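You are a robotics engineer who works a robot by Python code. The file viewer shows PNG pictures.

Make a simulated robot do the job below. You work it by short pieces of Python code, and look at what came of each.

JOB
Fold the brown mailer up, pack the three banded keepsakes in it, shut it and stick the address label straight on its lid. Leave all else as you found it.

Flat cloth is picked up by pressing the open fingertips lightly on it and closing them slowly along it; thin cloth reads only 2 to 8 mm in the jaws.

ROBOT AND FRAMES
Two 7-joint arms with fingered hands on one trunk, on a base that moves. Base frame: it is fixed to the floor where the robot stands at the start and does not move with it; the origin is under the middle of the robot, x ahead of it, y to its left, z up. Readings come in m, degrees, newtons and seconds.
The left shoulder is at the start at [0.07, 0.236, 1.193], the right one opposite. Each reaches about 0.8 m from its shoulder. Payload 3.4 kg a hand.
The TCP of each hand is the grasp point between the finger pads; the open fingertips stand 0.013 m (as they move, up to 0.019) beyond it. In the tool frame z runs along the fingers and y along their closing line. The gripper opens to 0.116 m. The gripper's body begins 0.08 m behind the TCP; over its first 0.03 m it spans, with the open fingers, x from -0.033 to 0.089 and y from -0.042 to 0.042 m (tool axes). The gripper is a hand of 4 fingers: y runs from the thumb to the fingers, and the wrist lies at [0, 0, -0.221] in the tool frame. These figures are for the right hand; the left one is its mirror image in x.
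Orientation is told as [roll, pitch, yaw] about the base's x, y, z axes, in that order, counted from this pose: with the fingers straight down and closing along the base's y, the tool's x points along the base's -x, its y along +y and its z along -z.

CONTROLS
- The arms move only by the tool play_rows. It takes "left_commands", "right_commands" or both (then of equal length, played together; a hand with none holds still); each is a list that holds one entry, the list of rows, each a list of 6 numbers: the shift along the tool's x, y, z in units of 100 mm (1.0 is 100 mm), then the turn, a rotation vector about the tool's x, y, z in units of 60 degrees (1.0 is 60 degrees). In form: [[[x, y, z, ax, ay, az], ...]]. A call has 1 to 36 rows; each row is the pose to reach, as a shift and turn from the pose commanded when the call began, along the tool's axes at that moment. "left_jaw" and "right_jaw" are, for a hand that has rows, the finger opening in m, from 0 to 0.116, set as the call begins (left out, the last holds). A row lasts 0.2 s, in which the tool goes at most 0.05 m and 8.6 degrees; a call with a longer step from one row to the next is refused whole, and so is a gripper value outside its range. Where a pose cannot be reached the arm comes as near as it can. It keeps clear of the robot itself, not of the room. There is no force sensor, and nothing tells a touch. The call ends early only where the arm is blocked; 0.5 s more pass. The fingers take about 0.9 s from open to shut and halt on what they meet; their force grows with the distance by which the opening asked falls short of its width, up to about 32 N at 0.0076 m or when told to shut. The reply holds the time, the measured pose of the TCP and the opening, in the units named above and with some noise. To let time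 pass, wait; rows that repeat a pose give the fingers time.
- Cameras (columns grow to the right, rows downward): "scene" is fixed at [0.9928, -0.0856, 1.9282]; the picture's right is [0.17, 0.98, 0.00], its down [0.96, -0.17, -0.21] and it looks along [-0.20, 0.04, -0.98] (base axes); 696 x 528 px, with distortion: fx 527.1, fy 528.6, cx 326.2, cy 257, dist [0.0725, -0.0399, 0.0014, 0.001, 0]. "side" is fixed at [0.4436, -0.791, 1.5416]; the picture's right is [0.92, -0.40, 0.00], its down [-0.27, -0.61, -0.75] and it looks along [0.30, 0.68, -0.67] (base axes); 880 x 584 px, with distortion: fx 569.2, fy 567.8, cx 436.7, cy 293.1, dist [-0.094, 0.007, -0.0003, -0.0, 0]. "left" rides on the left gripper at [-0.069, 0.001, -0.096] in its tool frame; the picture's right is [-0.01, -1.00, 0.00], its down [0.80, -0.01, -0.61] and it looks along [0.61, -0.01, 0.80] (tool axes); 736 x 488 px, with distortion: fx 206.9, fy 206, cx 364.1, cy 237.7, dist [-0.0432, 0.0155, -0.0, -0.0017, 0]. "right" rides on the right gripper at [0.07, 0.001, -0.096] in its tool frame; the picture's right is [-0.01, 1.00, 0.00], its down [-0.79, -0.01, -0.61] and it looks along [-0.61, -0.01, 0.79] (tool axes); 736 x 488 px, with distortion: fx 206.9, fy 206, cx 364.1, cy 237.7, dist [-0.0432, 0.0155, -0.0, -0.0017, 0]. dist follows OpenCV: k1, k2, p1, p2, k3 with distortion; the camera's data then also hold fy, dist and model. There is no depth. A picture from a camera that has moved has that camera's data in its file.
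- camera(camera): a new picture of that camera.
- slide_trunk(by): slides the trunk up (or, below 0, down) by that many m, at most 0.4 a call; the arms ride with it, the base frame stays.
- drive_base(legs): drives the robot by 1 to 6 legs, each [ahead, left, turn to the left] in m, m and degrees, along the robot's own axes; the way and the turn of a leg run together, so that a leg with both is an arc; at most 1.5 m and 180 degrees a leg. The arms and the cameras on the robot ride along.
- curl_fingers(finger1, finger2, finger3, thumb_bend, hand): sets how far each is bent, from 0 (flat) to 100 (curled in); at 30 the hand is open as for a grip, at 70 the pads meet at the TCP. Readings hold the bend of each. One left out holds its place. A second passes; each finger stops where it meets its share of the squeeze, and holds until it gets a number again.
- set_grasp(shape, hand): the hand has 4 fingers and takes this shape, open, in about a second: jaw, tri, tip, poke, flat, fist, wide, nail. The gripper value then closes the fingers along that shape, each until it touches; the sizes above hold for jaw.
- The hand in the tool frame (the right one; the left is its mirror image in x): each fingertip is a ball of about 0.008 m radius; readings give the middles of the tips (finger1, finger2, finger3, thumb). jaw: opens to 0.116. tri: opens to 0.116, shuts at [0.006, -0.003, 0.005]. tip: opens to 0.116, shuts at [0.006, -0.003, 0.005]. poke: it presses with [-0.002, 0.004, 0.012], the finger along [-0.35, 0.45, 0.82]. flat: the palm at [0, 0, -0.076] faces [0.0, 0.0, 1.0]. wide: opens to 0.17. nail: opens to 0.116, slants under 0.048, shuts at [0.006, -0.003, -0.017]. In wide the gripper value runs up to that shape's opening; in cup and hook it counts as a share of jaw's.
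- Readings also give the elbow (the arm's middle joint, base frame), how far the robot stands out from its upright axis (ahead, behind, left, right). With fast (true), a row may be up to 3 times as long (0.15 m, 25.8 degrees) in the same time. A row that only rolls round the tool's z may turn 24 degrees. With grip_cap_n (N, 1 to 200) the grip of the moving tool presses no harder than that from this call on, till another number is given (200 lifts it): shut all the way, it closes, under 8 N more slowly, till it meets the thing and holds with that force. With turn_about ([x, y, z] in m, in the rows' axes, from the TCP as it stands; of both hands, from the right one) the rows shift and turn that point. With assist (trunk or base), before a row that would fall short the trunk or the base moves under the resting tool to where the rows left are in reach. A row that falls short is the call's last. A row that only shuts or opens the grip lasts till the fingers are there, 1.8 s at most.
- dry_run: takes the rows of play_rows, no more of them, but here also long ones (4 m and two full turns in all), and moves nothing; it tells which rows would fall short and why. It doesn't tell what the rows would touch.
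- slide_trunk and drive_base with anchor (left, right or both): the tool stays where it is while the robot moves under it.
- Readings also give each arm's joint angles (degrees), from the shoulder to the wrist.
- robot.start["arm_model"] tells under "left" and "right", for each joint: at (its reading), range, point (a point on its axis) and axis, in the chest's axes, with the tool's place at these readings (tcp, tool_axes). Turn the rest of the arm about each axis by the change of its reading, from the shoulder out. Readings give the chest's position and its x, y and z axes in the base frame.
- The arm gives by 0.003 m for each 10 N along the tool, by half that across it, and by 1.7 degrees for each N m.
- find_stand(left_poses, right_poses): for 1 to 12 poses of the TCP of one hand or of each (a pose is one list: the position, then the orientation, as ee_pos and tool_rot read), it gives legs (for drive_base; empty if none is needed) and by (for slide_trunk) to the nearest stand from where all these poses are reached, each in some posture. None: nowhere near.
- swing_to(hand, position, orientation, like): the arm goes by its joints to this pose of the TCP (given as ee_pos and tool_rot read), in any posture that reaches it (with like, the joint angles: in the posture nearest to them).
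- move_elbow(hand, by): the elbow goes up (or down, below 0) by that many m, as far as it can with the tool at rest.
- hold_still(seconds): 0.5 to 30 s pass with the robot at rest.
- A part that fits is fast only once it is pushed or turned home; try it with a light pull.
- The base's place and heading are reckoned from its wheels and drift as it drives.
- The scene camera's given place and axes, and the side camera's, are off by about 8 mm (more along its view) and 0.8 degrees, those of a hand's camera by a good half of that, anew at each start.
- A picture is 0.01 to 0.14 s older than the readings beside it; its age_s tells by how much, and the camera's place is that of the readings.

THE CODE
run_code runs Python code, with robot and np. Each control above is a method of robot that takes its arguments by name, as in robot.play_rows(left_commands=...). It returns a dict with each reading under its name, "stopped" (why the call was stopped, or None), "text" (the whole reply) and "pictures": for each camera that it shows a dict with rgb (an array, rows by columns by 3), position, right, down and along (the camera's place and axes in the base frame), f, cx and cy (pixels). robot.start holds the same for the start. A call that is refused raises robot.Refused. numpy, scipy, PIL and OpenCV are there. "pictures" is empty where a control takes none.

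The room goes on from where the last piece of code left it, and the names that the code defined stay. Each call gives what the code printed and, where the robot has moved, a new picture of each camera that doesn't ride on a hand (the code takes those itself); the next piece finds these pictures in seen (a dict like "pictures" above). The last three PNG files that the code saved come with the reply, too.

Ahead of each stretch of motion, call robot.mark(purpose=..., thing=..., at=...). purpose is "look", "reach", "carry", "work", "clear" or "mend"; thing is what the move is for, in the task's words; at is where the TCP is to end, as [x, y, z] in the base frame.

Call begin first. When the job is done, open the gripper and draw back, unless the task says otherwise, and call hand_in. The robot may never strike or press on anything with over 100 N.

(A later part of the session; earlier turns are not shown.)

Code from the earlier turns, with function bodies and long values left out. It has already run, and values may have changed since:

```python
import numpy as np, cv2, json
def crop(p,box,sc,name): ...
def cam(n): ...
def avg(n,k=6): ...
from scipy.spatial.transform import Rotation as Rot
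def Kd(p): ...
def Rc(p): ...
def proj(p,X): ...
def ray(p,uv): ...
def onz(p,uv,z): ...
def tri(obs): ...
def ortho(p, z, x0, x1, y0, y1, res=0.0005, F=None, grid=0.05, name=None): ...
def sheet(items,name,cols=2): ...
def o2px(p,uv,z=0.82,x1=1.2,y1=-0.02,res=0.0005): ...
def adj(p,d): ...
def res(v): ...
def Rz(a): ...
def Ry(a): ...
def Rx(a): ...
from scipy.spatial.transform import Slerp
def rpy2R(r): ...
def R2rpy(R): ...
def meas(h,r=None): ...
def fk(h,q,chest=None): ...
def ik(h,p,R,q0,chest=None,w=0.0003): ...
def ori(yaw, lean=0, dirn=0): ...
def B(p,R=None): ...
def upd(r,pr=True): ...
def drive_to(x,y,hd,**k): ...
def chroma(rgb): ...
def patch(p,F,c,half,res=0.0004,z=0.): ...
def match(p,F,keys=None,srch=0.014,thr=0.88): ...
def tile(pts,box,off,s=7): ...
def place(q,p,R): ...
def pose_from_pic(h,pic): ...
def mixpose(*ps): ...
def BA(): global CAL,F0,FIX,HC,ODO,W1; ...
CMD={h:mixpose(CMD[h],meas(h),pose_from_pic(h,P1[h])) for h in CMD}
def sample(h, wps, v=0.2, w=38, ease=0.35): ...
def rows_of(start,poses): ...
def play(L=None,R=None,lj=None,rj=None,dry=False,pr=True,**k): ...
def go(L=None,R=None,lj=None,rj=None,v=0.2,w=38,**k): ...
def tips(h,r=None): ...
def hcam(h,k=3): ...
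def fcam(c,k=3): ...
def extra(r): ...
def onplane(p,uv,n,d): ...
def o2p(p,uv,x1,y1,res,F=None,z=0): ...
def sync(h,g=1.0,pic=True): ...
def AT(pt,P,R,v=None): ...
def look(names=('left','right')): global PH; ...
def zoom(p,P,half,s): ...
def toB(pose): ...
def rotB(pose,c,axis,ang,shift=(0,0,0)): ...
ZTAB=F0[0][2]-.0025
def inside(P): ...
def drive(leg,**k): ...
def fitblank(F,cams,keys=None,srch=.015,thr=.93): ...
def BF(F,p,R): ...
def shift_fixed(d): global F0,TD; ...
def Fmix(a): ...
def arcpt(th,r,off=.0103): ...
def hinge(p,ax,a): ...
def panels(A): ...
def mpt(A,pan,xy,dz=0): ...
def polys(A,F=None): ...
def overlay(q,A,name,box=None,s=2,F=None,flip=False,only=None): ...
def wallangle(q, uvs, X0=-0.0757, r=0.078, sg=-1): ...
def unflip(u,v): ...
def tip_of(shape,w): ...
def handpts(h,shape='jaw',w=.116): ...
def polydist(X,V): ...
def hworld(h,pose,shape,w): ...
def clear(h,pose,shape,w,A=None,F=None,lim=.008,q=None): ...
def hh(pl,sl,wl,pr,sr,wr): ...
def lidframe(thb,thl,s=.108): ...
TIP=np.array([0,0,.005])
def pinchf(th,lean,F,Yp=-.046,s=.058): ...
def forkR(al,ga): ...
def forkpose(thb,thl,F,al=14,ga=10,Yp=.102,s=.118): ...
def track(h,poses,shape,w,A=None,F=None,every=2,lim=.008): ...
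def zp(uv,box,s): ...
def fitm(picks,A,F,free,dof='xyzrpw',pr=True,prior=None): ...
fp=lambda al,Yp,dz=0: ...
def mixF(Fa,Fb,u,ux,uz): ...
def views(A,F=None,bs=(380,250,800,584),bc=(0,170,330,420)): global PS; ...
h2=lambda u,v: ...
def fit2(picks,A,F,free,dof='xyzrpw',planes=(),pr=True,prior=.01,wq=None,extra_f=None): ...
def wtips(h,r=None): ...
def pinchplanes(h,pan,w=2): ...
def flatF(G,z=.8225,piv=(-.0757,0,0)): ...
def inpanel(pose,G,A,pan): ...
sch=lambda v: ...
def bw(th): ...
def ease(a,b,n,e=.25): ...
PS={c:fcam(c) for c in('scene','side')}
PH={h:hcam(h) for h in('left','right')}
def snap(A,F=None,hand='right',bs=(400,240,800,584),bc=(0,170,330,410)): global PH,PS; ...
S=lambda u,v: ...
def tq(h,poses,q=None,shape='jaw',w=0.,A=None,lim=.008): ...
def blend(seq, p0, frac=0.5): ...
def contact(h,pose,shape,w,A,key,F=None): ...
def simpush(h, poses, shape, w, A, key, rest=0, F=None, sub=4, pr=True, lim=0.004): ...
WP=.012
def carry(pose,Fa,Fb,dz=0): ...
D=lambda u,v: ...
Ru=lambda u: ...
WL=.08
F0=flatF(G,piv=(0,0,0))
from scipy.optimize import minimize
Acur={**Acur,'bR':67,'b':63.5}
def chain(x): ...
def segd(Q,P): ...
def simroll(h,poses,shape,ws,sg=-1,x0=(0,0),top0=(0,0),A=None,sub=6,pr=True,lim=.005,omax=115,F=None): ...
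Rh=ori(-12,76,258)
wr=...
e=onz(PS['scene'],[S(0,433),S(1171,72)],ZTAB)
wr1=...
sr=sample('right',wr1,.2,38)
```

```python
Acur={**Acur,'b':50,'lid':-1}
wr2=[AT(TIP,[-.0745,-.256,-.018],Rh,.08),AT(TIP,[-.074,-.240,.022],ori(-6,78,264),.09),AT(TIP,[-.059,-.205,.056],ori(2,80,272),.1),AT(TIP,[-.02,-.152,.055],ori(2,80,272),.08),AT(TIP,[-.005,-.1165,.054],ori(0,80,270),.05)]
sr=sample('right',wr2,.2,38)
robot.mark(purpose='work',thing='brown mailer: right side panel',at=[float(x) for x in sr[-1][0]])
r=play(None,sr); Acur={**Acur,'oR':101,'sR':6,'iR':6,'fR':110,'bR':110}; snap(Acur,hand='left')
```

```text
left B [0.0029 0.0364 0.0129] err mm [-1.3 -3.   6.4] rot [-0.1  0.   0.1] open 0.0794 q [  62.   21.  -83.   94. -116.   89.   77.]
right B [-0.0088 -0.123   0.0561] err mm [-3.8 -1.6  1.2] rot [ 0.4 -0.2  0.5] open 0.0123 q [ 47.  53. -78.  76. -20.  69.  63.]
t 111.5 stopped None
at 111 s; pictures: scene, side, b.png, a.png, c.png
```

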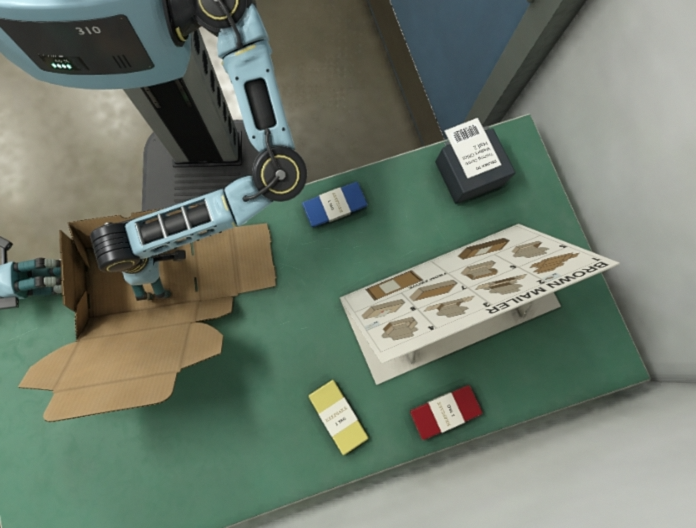

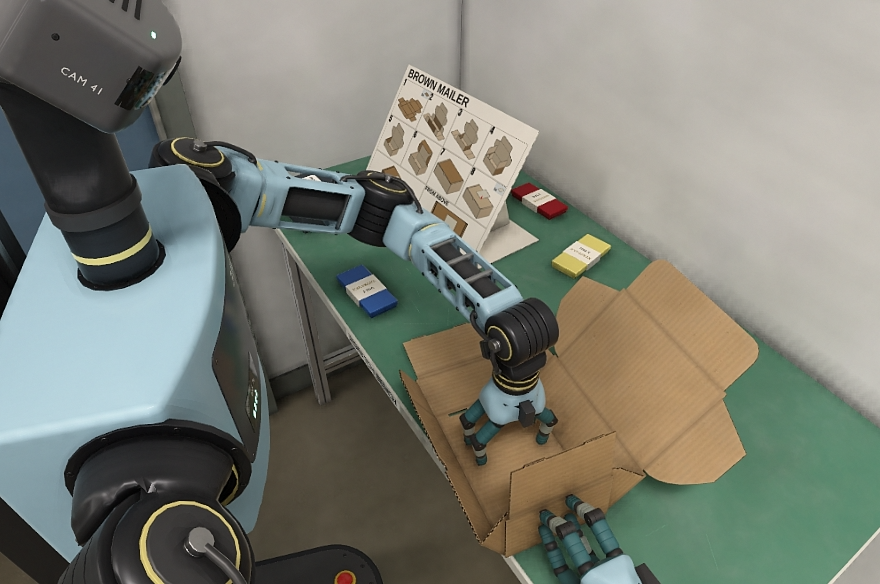

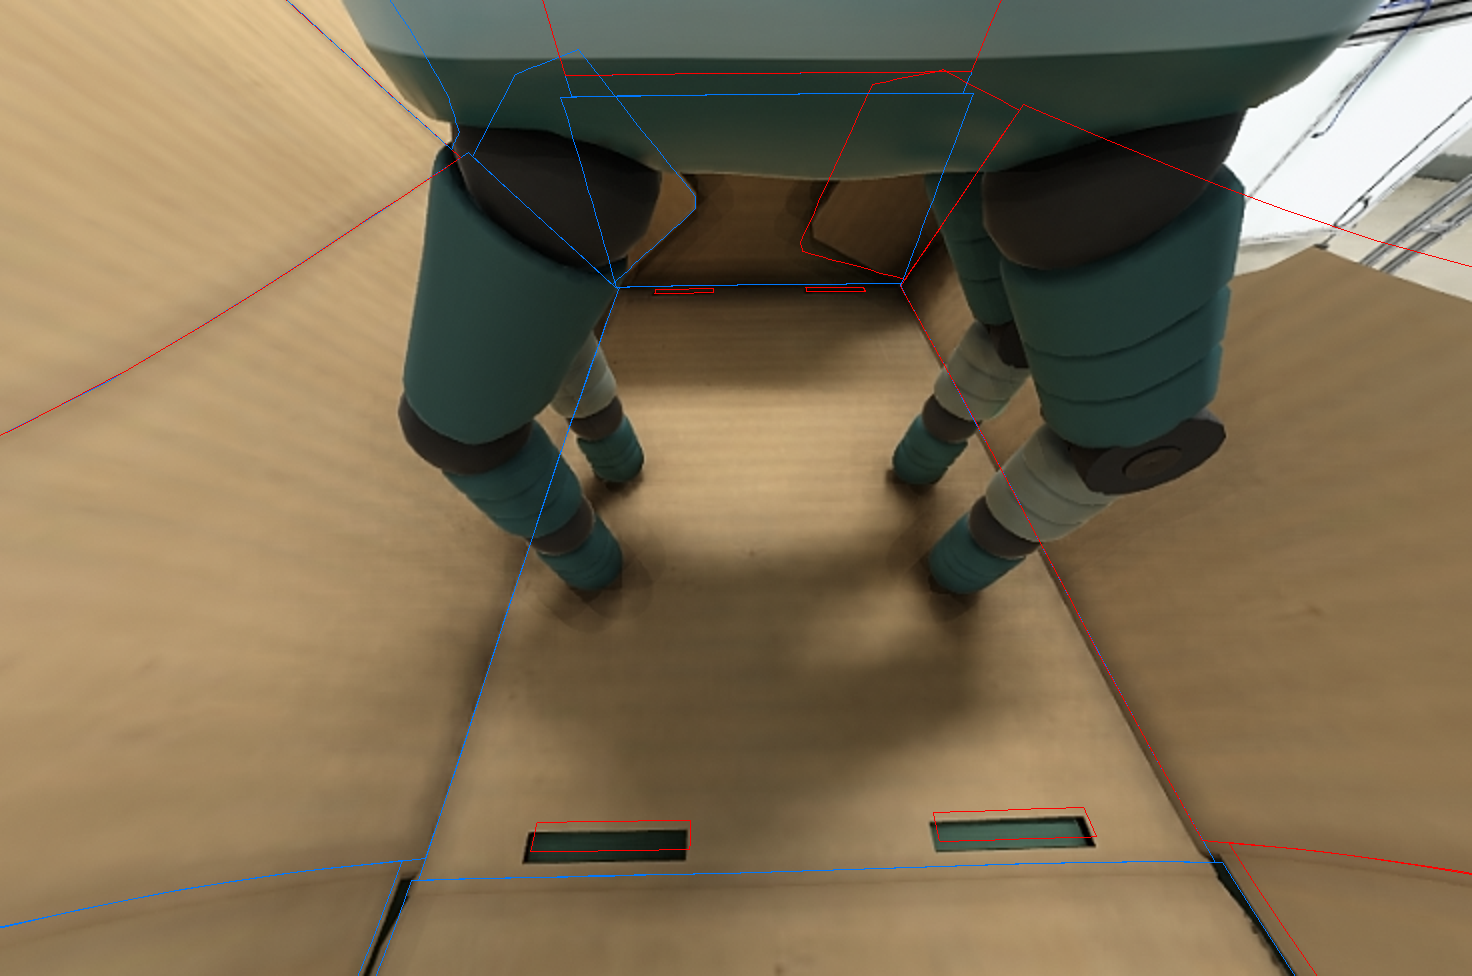

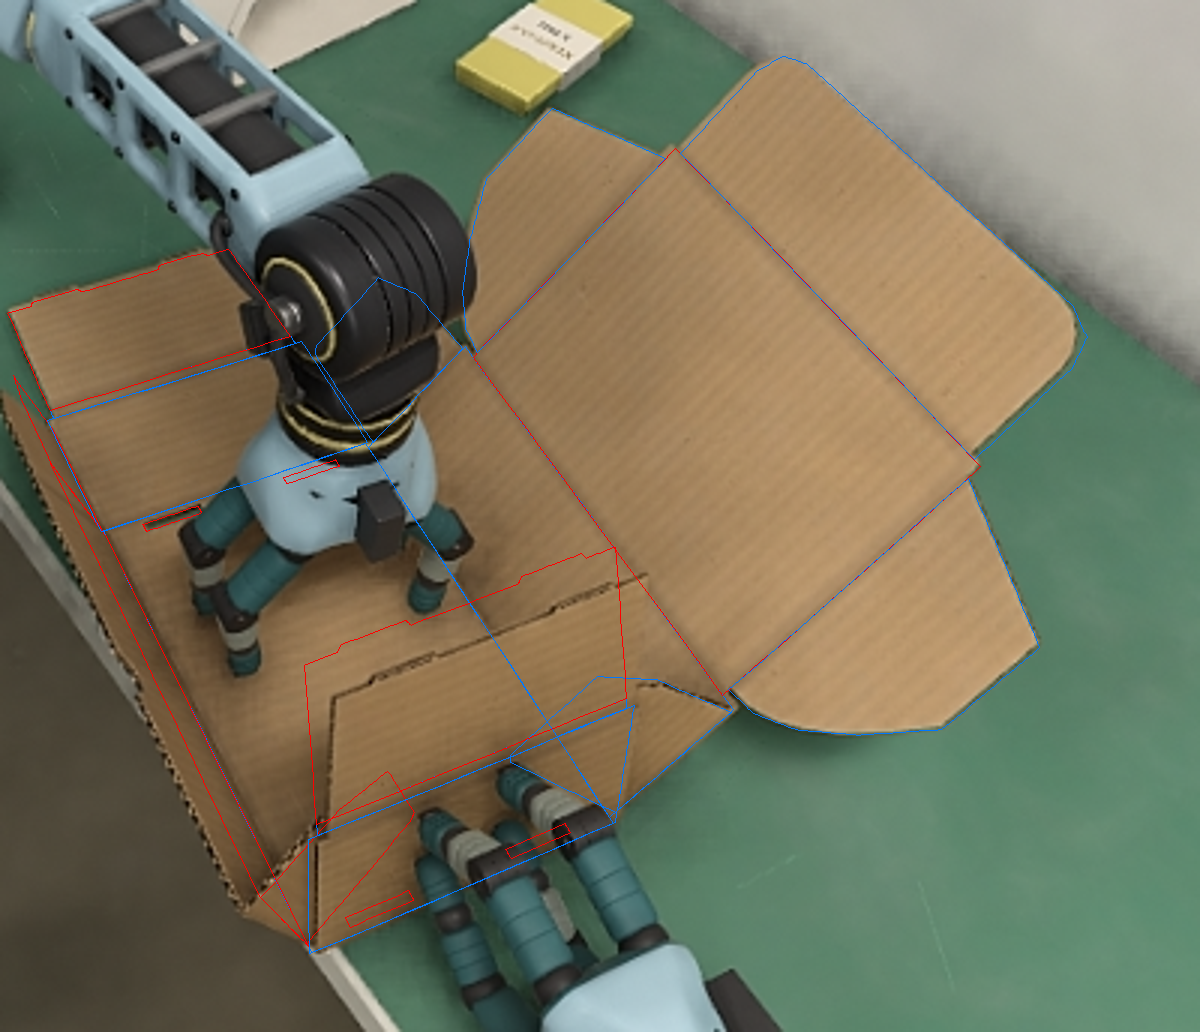

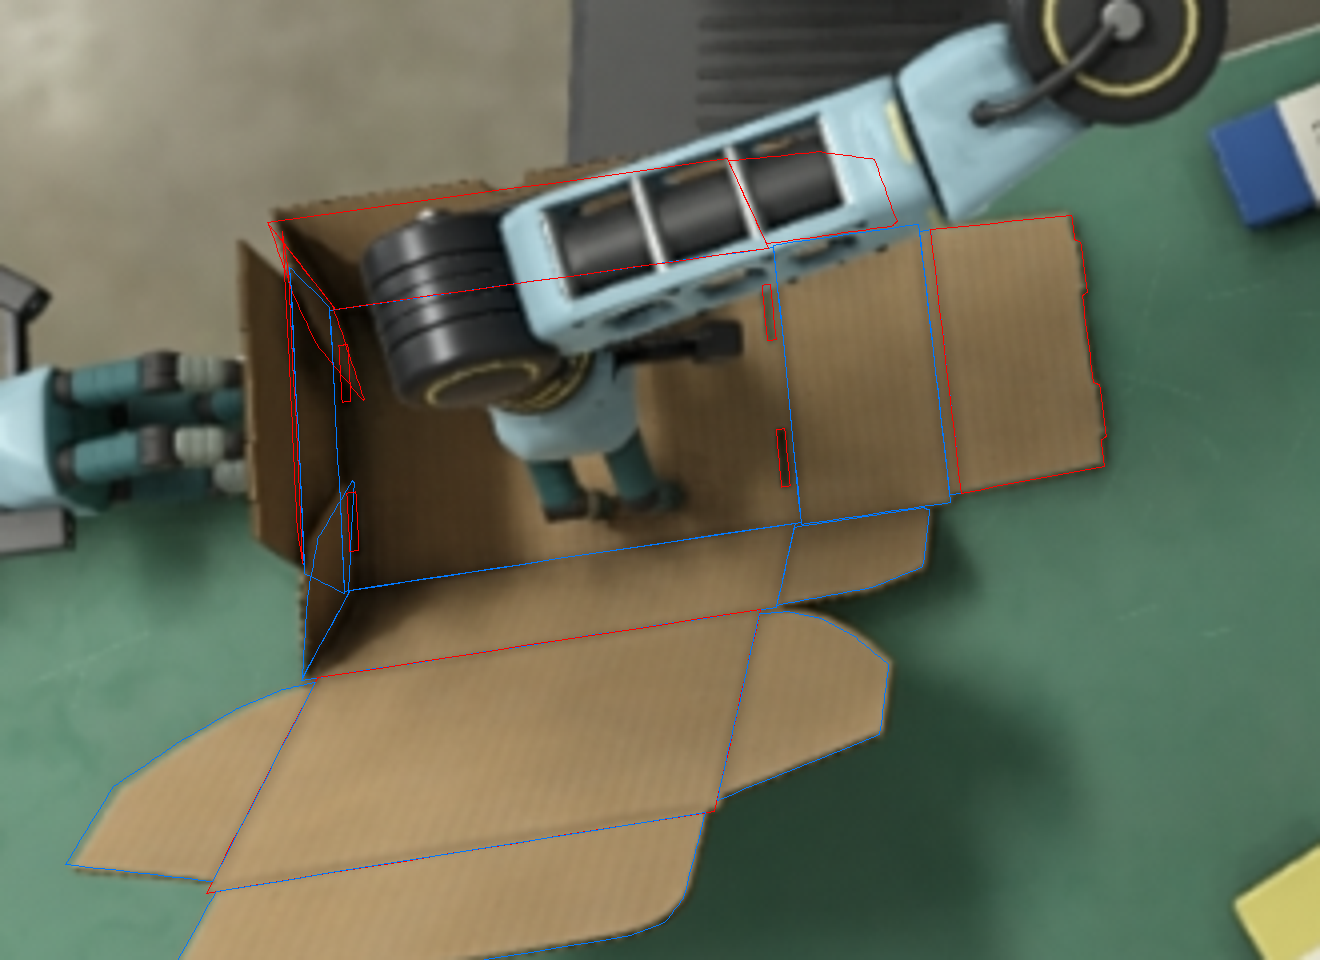

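```python
qs,qd,ql=PS['scene'],PS['side'],PH['left']
pk=[(qd,D(333,697),'iR',(-.070,-.280)),(qd,D(647,575),'iR',(.070,-.280)),(qs,S(238,240),'iR',(-.070,-.280)),(qs,S(254,540),'iR',(.070,-.280)),(qd,D(320,839),'oR',(-.077,-.197),-.001),
(qd,D(243,911),'f',(-.1535,-.115)),(qs,S(275,210),'f',(-.1535,-.115)),(ql,unflip(1310,247),'f',((-.1535,0),(-.1535,.1))),(ql,unflip(813,236),'fR',(-.0815,-.185)),(ql,unflip(695,208),'bR',(.0815,-.185)),(qd,D(1038,642),'dR',(.271,-.1765))]
Ac={**Acur,'sR':0}
G,Aa=fit2(pk,Ac,F0,['f','b','fR','bR','oR','iR'],dof='',prior=.01); Acur=Aa
Arest={**Acur,'oR':50,'sR':0,'iR':0,'fR':72,'bR':67}
def pinchj(th,lean,Yp=-.06,s=.055,F=None):
    R=ori(90,lean,180); return BF(F or F0,arcpt(th,s,.00125)+[0,Yp,0]-R@TIP,R)
TF=62
wr=[AT(TIP,[-.03,-.175,.058],ori(4,76,272)),AT(TIP,[-.105,-.20,.085],ori(24,60,280)),AT(TIP,[-.14,-.14,.112],ori(58,32,272)),pinchj(TF,23,s=.105),pinchj(TF,24,s=.055)+(.1,)]
sr=sample('right',wr,.2,42)
track('right',sr,'jaw',.04,Arest,F0,every=1,lim=.012); print([hh(CMD['left'],'jaw',WL,p,'jaw',.04) for p in sr[-8:]])
```

```text
pose [ 0.7253 -0.4459  0.8225] [ 0.    0.   -1.85] {'f': 62.9, 'b': 50.9, 'fR': 112.9, 'bR': 112.5, 'oR': 100.8, 'iR': -1.6} res [1.9 0.9 1.8 2.1 3.6 1.6 1.5 2.9 0.4 0.2 1.6] []
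  r 0 [ 48.  53. -79.  74. -21.  71.  63.] 0.0 0.0 ['table:mid-c 3', 'fR:tip-c -6', 'oR:mid-n -8', 'iR:prox+n -13']
  r 1 [ 48.  56. -79.  73. -22.  74.  62.] 0.0 0.0 ['table:mid-c 6', 'fR:tip+c 7', 'oR:tip-n 7', 'iR:prox+n -13']
  r 2 [ 49.  62. -79.  78. -25.  75.  60.] 0.0 0.0 ['sR:tip+c 12', 'iR:prox+n -14']
  r 3 [ 50.  69. -79.  88. -31.  74.  59.] 0.0 0.0 ['iR:prox+n -6']
  r 4 [ 52.  76. -79.  98. -36.  73.  59.] 0.0 0.0 []
  r 5 [ 53.  80. -78. 104. -42.  71.  58.] 0.0 0.0 []
  r 6 [ 55.  83. -77. 111. -48.  69.  59.] 0.0 0.0 ['iR:mid-n 10']
  r 7 [ 56.  85. -76. 119. -54.  66.  60.] 0.0 0.0 ['iR:prox-n 0']
  r 8 [ 57.  86. -75. 126. -61.  64.  63.] 0.0 0.0 ['iR:mid-n 2']
  r 9 [ 59.  86. -74. 132. -69.  62.  66.] 0.0 0.0 []
  r 10 [ 60.  84. -74. 137. -77.  62.  70.] 0.0 0.0 []
  r 11 [ 61.  80. -74. 141. -87.  64.  77.] 0.0 0.0 []
  r 12 [ 63.  74. -75. 144. -97.  69.  83.] 1.1 0.3 []
  r 13 [  67.   65.  -80.  144. -104.   75.   88.] 6.1 1.8 []
  r 14 [  72.   56.  -85.  144. -112.   80.   93.] 8.8 2.6 []
  r 15 [  76.   48.  -92.  144. -118.   85.   98.] 9.4 2.6 []
  r 16 [  80.   41.  -98.  144. -125.   90.  101.] 8.6 2.3 []
  r 17 [  81.   38. -103.  144. -131.   90.  102.] 5.3 1.4 []
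  r 18 [  79.   40. -106.  143. -137.   88.  101.] 0.0 0.0 []
  r 19 [  78.   39. -108.  141. -139.   86.  101.] 0.0 0.0 []
  r 20 [  78.   39. -108.  140. -140.   85.  101.] 0.0 0.0 []
['drum/prox-n 111', 'drum/mid-n 95', 'drum/mid-n 83', 'prox+n/tip-n 77', 'prox+n/tip-n 67', 'prox+n/tip-n 57', 'mid+n/tip-n 50', 'mid+n/tip-n 48']
at 111 s; pictures: none, as the robot has not moved
```

```python
def pinchj(th,lean,Yp=-.062,s=.054,F=None,side=16):
    R=Ry(-lean)@ori(90,side,270); return BF(F or F0,arcpt(th,s,.00125)+[0,Yp,0]-R@TIP,R)
print(toB(pinchj(62,12))[1].round(2))
TF=63
wr=[AT(TIP,[-.04,-.175,.056],ori(3,78,272)),AT(TIP,[-.118,-.195,.078],ori(20,64,282)),AT(TIP,[-.142,-.145,.105],ori(52,38,288)),pinchj(TF,8,s=.102),pinchj(TF,12)+(.1,)]
sr=sample('right',wr,.2,42)
track('right',sr,'jaw',.04,Arest,F0,every=1,lim=.012); print([hh(CMD['left'],'jaw',WL,p,'jaw',.04) for p in sr[-8:]])
print(hh(CMD['left'],'jaw',WL,pinchj(89,8),'jaw',0)); tq('right',[pinchj(89,8)],[78,39,-108,140,-140,85,101])
```

```text
[[ 0.06 -0.98  0.2 ]
 [-0.96  0.    0.28]
 [-0.27 -0.21 -0.94]]
  r 0 [ 47.  53. -79.  74. -20.  71.  63.] 0.0 0.0 ['table:mid-c 3', 'fR:tip-c -6', 'oR:mid-n -9', 'iR:prox+n -13']
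  r 1 [ 47.  56. -79.  74. -21.  74.  61.] 0.0 0.0 ['table:mid-c 4', 'fR:tip+c 4', 'oR:tip-n 5', 'iR:prox+n -13']
  r 2 [ 47.  62. -79.  78. -23.  76.  60.] 0.0 0.0 ['table:mid-n 9', 'sR:tip+c 9', 'iR:mid+c -10']
  r 3 [ 48.  69. -79.  87. -28.  75.  59.] 0.0 0.0 ['iR:prox+n -12']
  r 4 [ 49.  76. -79.  97. -34.  74.  60.] 0.0 0.0 []
  r 5 [ 51.  78. -78. 102. -40.  74.  60.] 0.0 0.0 []
  r 6 [ 53.  80. -78. 109. -45.  72.  61.] 0.0 0.0 []
  r 7 [ 55.  81. -77. 115. -51.  71.  63.] 0.0 0.0 ['iR:prox-n 5']
  r 8 [ 57.  81. -76. 121. -58.  70.  65.] 0.0 0.0 ['iR:mid-n 2']
  r 9 [ 59.  80. -75. 126. -65.  69.  68.] 0.0 0.0 []
  r 10 [ 60.  78. -75. 129. -71.  69.  70.] 0.0 0.0 []
  r 11 [ 61.  74. -75. 133. -78.  69.  72.] 0.0 0.0 []
  r 12 [ 62.  70. -76. 136. -86.  69.  74.] 0.0 0.0 []
  r 13 [ 64.  66. -77. 138. -94.  71.  77.] 0.0 0.0 ['f:tip-c 11']
  r 14 [  64.   61.  -79.  139. -101.   73.   78.] 0.0 0.0 ['f:tip-c 12']
  r 15 [  65.   58.  -81.  141. -108.   74.   77.] 0.0 0.0 []
  r 16 [  64.   57.  -83.  141. -115.   74.   76.] 0.0 0.0 []
  r 17 [  63.   57.  -85.  139. -119.   72.   75.] 0.0 0.0 []
  r 18 [  61.   56.  -86.  137. -123.   70.   74.] 0.0 0.0 []
  r 19 [  61.   56.  -87.  137. -124.   69.   74.] 0.0 0.0 []
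['prox+n/tip-n 116', 'prox+n/tip-n 99', 'prox+n/tip-n 85', 'prox+n/tip-n 75', 'prox+n/tip-n 66', 'prox+n/tip-n 57', 'mid+n/tip-n 51', 'mid+n/tip-n 50']
mid+n/tip-n 49
   [  77.   52.  -98.  130. -111.   64.   72.] 0.0 0.0 []
at 111 s; pictures: none, as the robot has not moved
```

```python
YR=-.055
wr=[AT(TIP,[-.04,-.175,.060],ori(3,78,272)),AT(TIP,[-.124,-.195,.078],ori(20,64,282)),AT(TIP,[-.149,-.143,.105],ori(52,38,288)),pinchj(TF,8,YR,s=.102),pinchj(TF,12,YR)+(.1,)]
sr=sample('right',wr,.2,42)
robot.mark(purpose='reach',thing='brown mailer: front wall',at=[float(x) for x in sr[-1][0]])
r=play(None,sr,rj=.04); Acur={**Arest,'f':TF}; snap(Acur)
```

```text
left B [0.003  0.0368 0.0133] err mm [-1.2 -2.6  6.8] rot [-0.  -0.2  0.2] open 0.0807 q [  63.   21.  -83.   95. -116.   89.   77.]
right B [-0.1059 -0.057   0.0508] err mm [-3.6 -0.7 -1.4] rot [ 0.2 -0.  -0.1] open 0.0413 q [  62.   55.  -88.  138. -125.   69.   76.]
t 116.2 stopped None
at 116 s; pictures: scene, side, b.png, a.png, c.png
```

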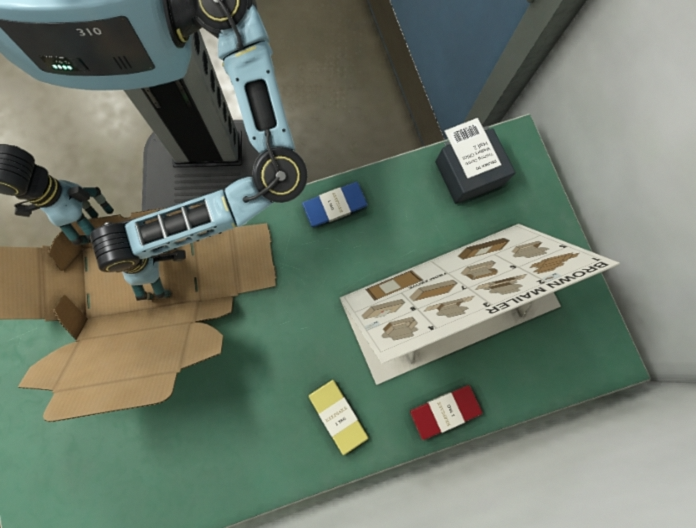

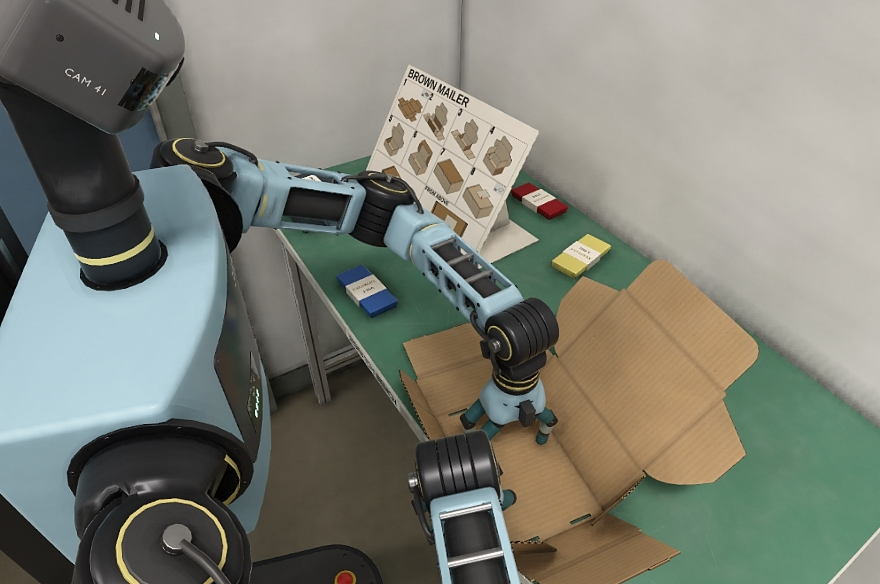

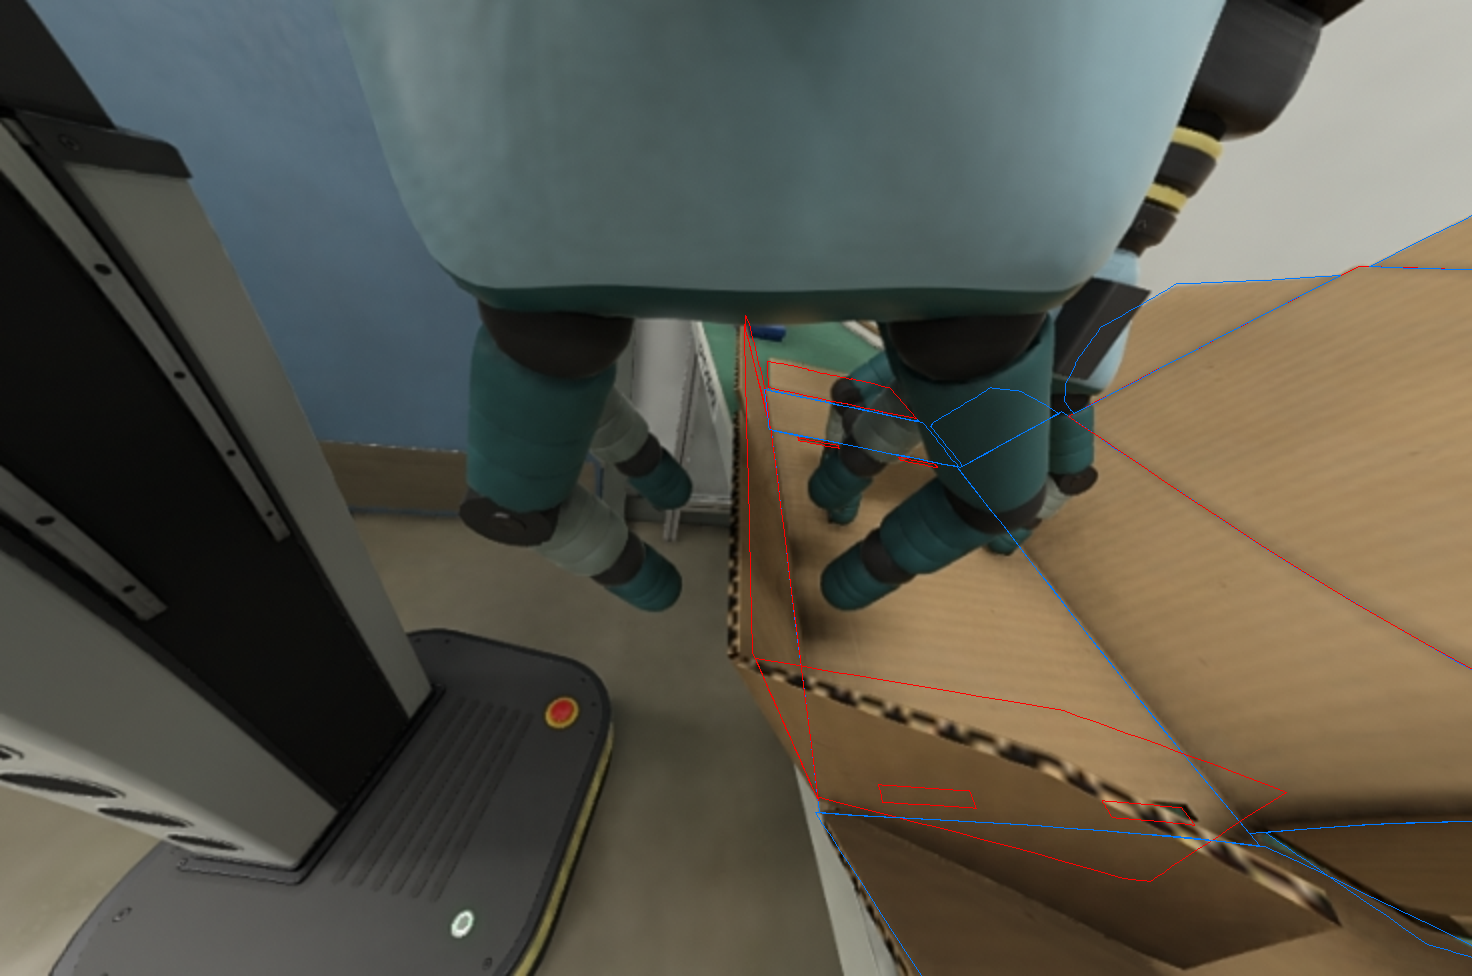

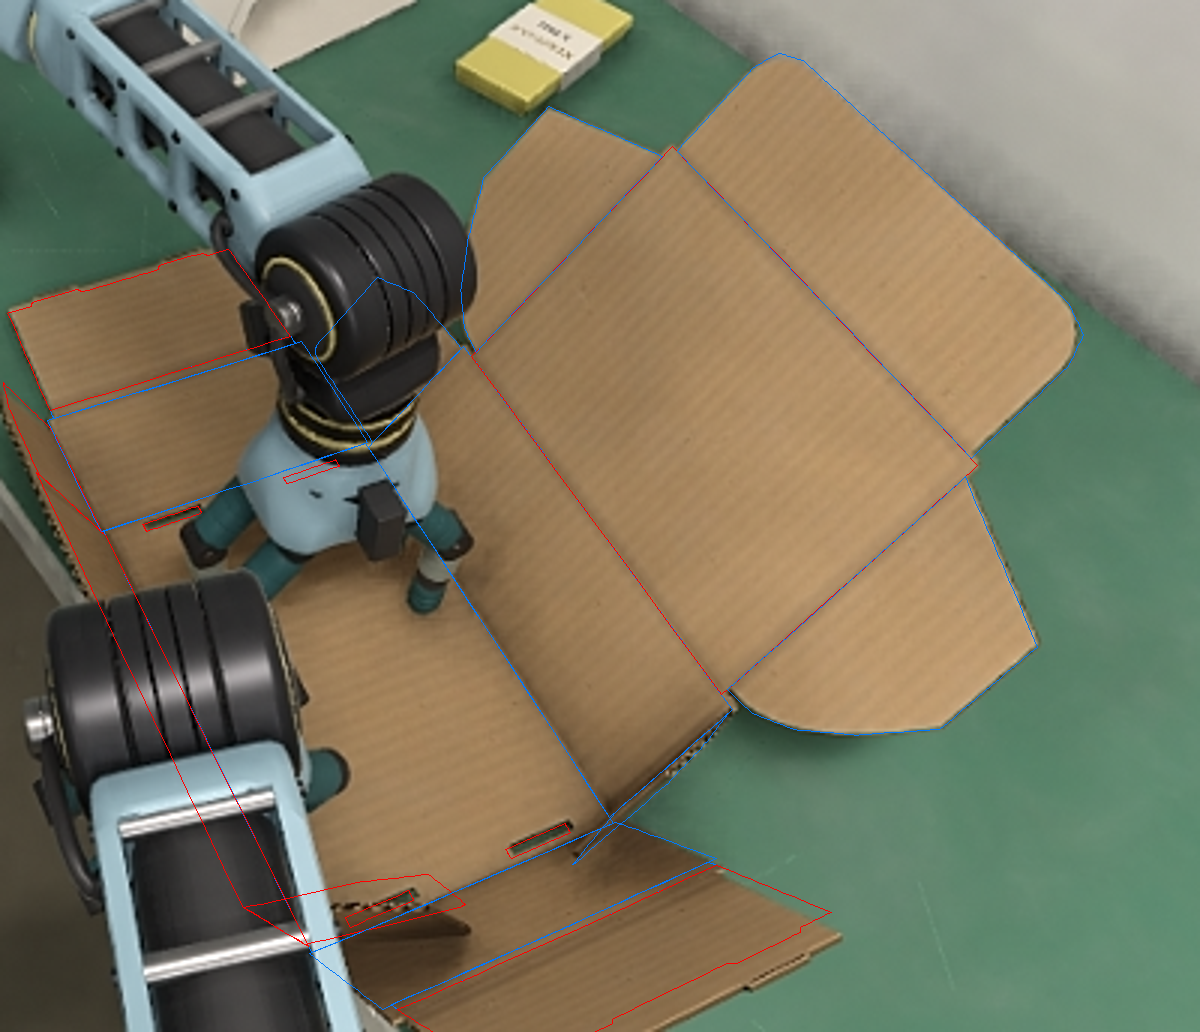

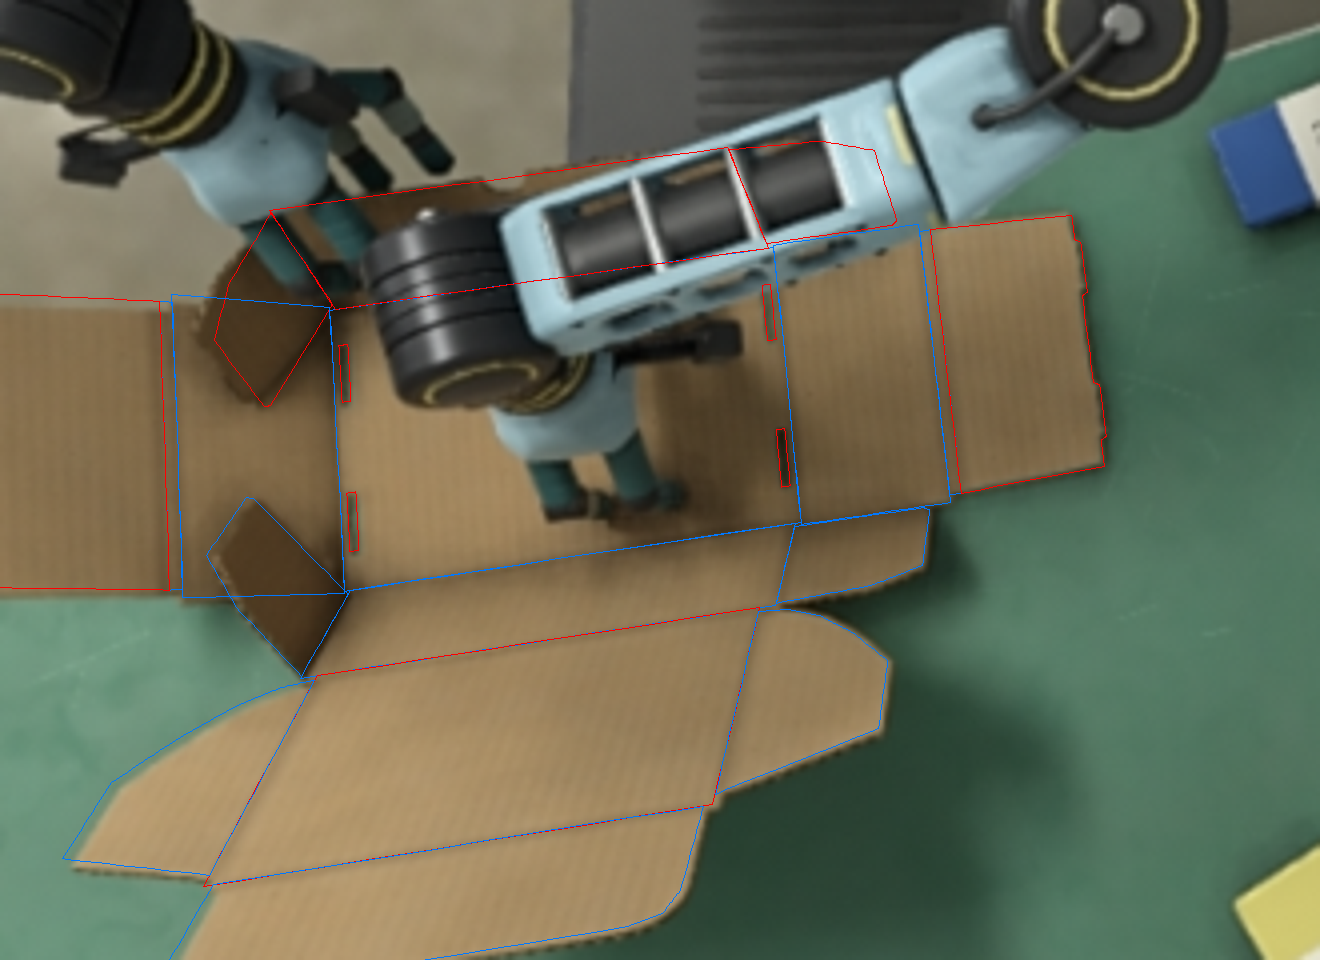

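```python
robot.mark(purpose='work',thing='brown mailer: front wall',at=[float(x) for x in pinchj(89,8,YR)[0]])
r=play(None,[CMD['right']],rj=0.0)
t=tips('right').mean(0); print(tips('right').round(4)); s0_=np.hypot(t[0]+.0757,t[2]); th0=np.degrees(np.arctan2(t[2],-(t[0]+.0757)))+1.3; print(s0_,th0)
us=np.r_[0,ease(0,1,7)]
seq=[]
for u in us:
    p=pinchj(th0+(89.5-th0)*u,12-4*u,t[1],s=s0_-.003*u); seq.append((p[0]+F0[1]@[.002,0,0],p[1]))
seq=blend(seq,CMD['right'],.8)
r=play(None,seq); Acur={**Acur,'f':89,'fR':84,'oR':44,'iR':-4}; snap(Acur)
```

```text
left B [0.0033 0.0368 0.0129] err mm [-0.9 -2.6  6.4] rot [-0.1 -0.3  0.1] open 0.0786 q [  63.   21.  -83.   95. -116.   89.   77.]
right B [-0.1042 -0.0569  0.0503] err mm [-1.9 -0.5 -1.9] rot [ 0.2 -0.2  0.1] open 0.0058 q [  61.   55.  -88.  138. -125.   69.   76.]
t 118.3 stopped None
[[-0.1058 -0.0751  0.0407]
 [-0.1118 -0.0374  0.0504]
 [-0.0987 -0.0378  0.0529]
 [-0.0941 -0.074   0.0455]]
0.05448668895694678 61.68917192140777
mismatch [-0.7  1.1  0.2] [-0. -0.  0.]
left B [0.0028 0.037  0.0132] err mm [-1.4 -2.4  6.7] rot [-0.1 -0.1  0.3] open 0.0781 q [  62.   21.  -83.   94. -116.   89.   77.]
right B [-0.0808 -0.0572  0.0566] err mm [-4.7  0.2  0.4] rot [ 0.2  0.5 -0.5] open 0.0058 q [  65.   51.  -86.  129. -114.   70.   72.]
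t 120.3 stopped None
at 120 s; pictures: scene, side, b.png, a.png, c.png
```

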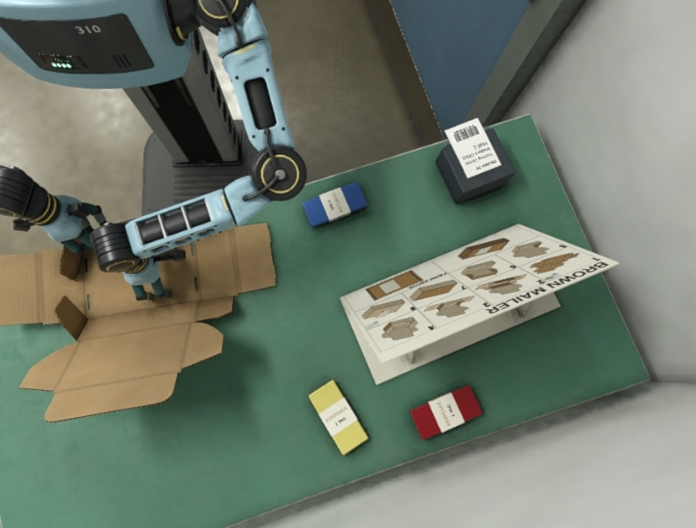

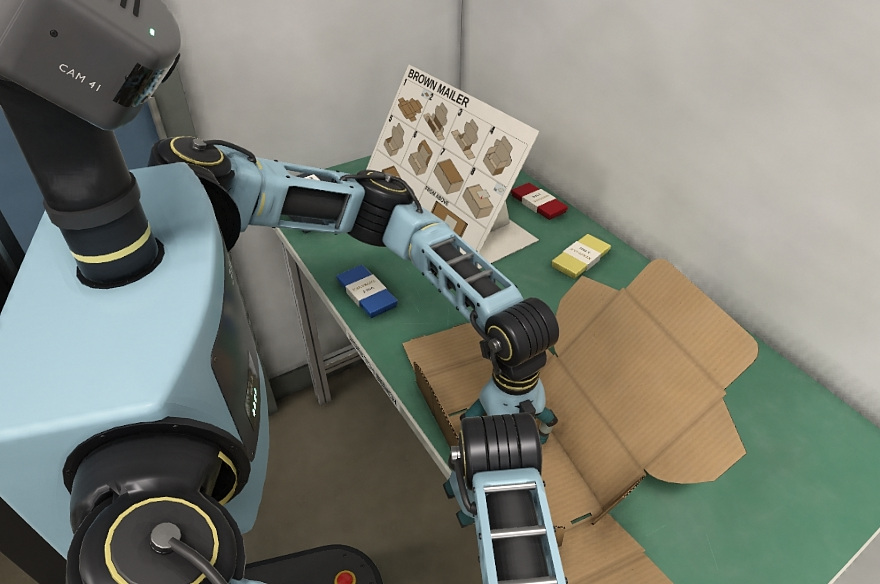

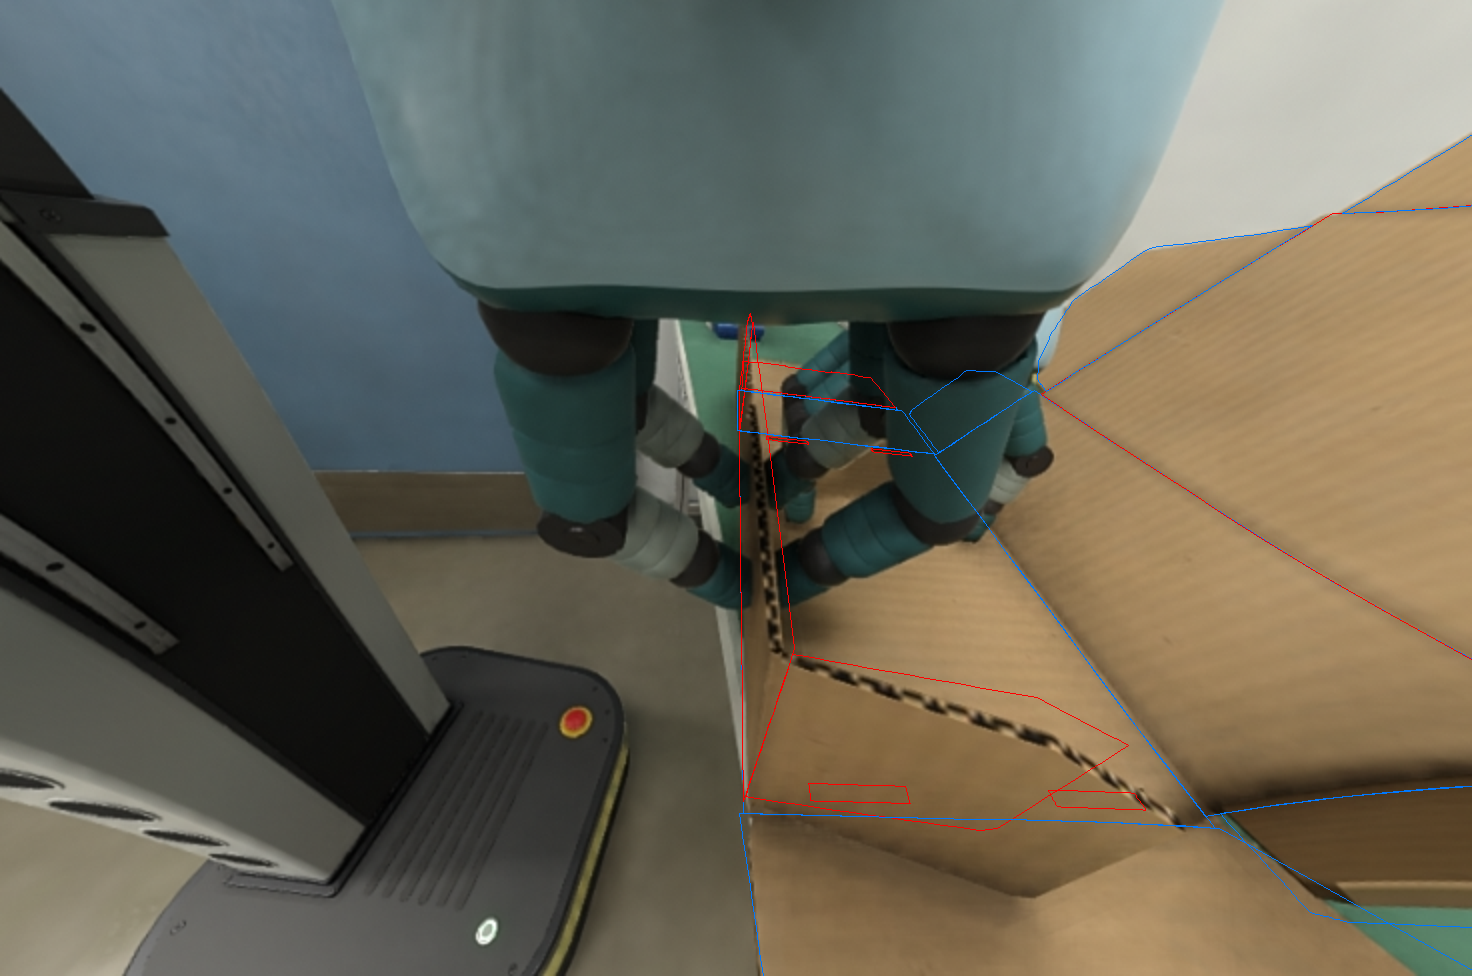

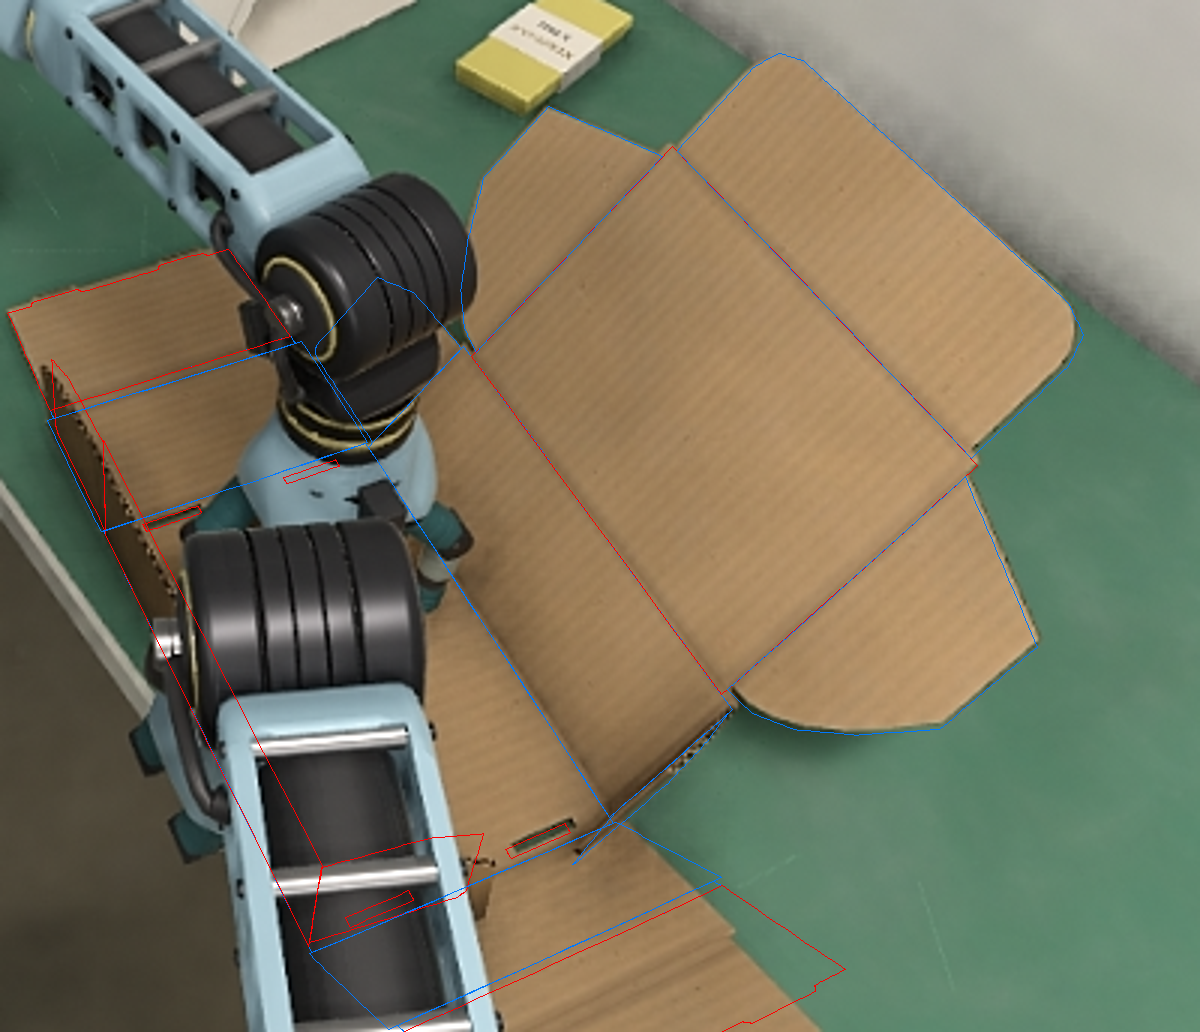

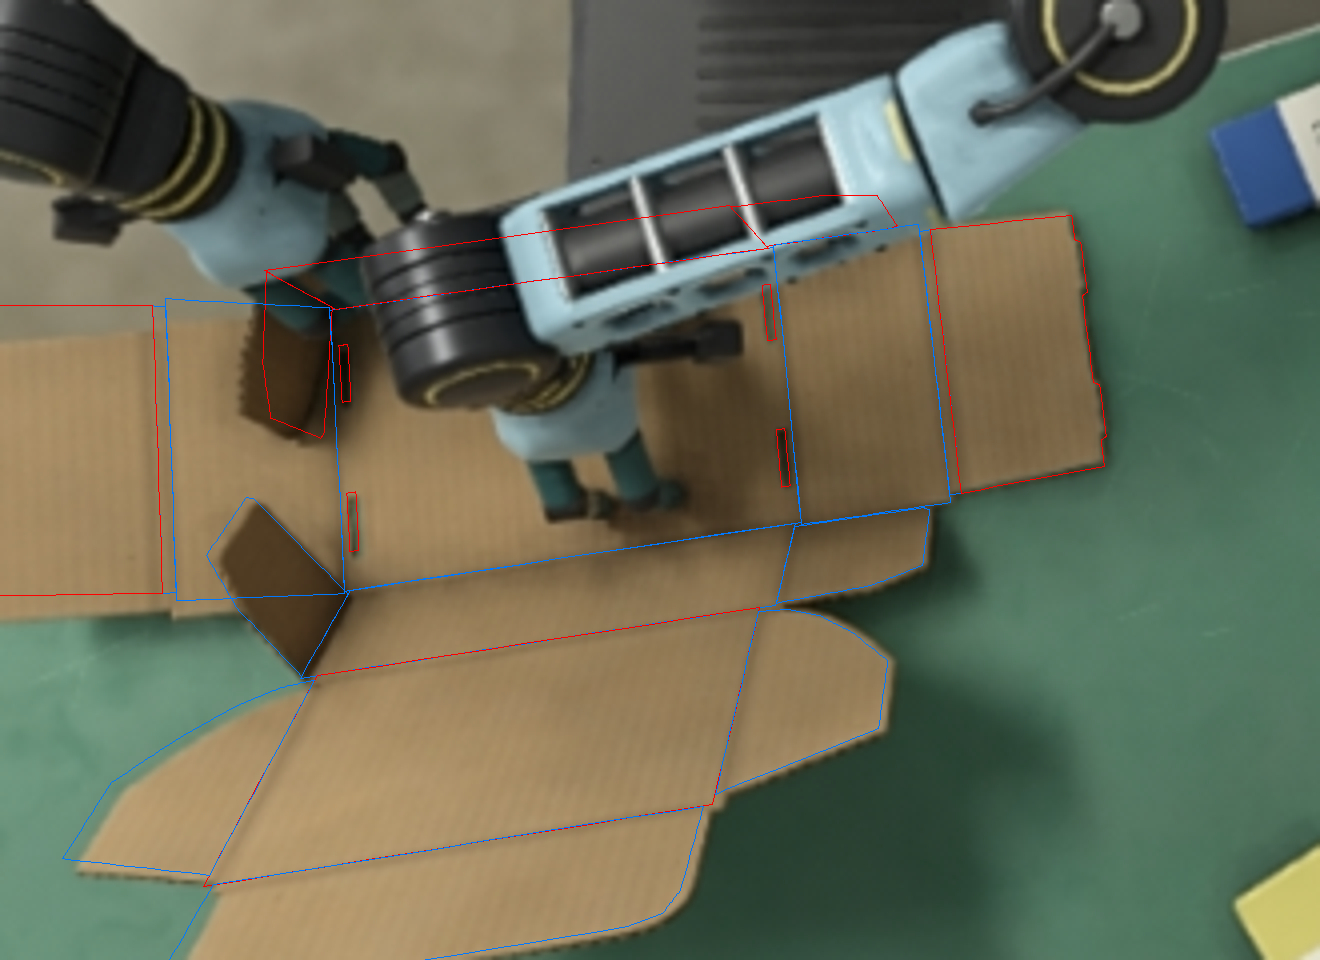

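```python
qs,qd,qr,ql=PS['scene'],PS['side'],PH['right'],PH['left']
pk=[(qd,D(734,934),'oR',(.077,-.197)),(qs,S(172,618),'oR',(.077,-.197)),(qs,S(60,338),'iR',((-.073,-.203),(-.070,-.280))),(qs,S(10,620),'iR',((.073,-.203),(.070,-.280))),(qd,D(818,1030),'iR',((.073,-.203),(.070,-.280))),
(qr,unflip(775,652),'f',(-.1535,-.115)),(qr,unflip(1046,743),'fR',(-.149,-.161)),(qr,unflip(1183,826),'fR',(-.137,-.1865)),(qr,unflip(1032,897),'fR',(-.0815,-.185)),(qs,S(240,414),'fR',(-.137,-.1865)),(qd,D(494,862),'fR',(-.137,-.1865)),(qd,D(44,367),'fL',(-.137,.1865)),
(qd,D(543,835),'base',(.04,-.112)),(qs,S(354,523),'base',(.04,-.112)),(qs,S(1069,215),'iL',(-.070,.280)),(qs,S(1101,465),'iL',(.070,.280)),(qd,D(11,312),'iL',(-.070,.280)),(qd,D(1039,638),'dR',(.271,-.1765)),(qs,S(257,501),'bR',(.0815,-.185)),(qs,S(218,556),'bR',(.137,-.1865))]
G,Aa=fit2(pk,{**Acur,'oR':25},F0,['f','b','fR','bR','oR','iR'],dof='xyw',prior=.01,planes=pinchplanes('right','f',1))
overlay(qr,Aa,'b.png',F=G,flip=True); overlay(ql,Aa,'a.png',F=G,flip=True)
```

```text
pose [ 0.7275 -0.4458  0.8225] [ 0.   0.  -1.4] {'f': 84.1, 'b': 51.3, 'fR': 72.1, 'bR': 70.7, 'oR': 21.7, 'iR': 4.2} res [0.3 0.4 0.5 0.  0.1 0.8 3.1 4.7 3.1 1.8 0.7 1.6 0.7 1.  0.4 1.1 1.2 0.6 0.5 0.6] [1.4 0.6]
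at 120 s; pictures: b.png, a.png
```

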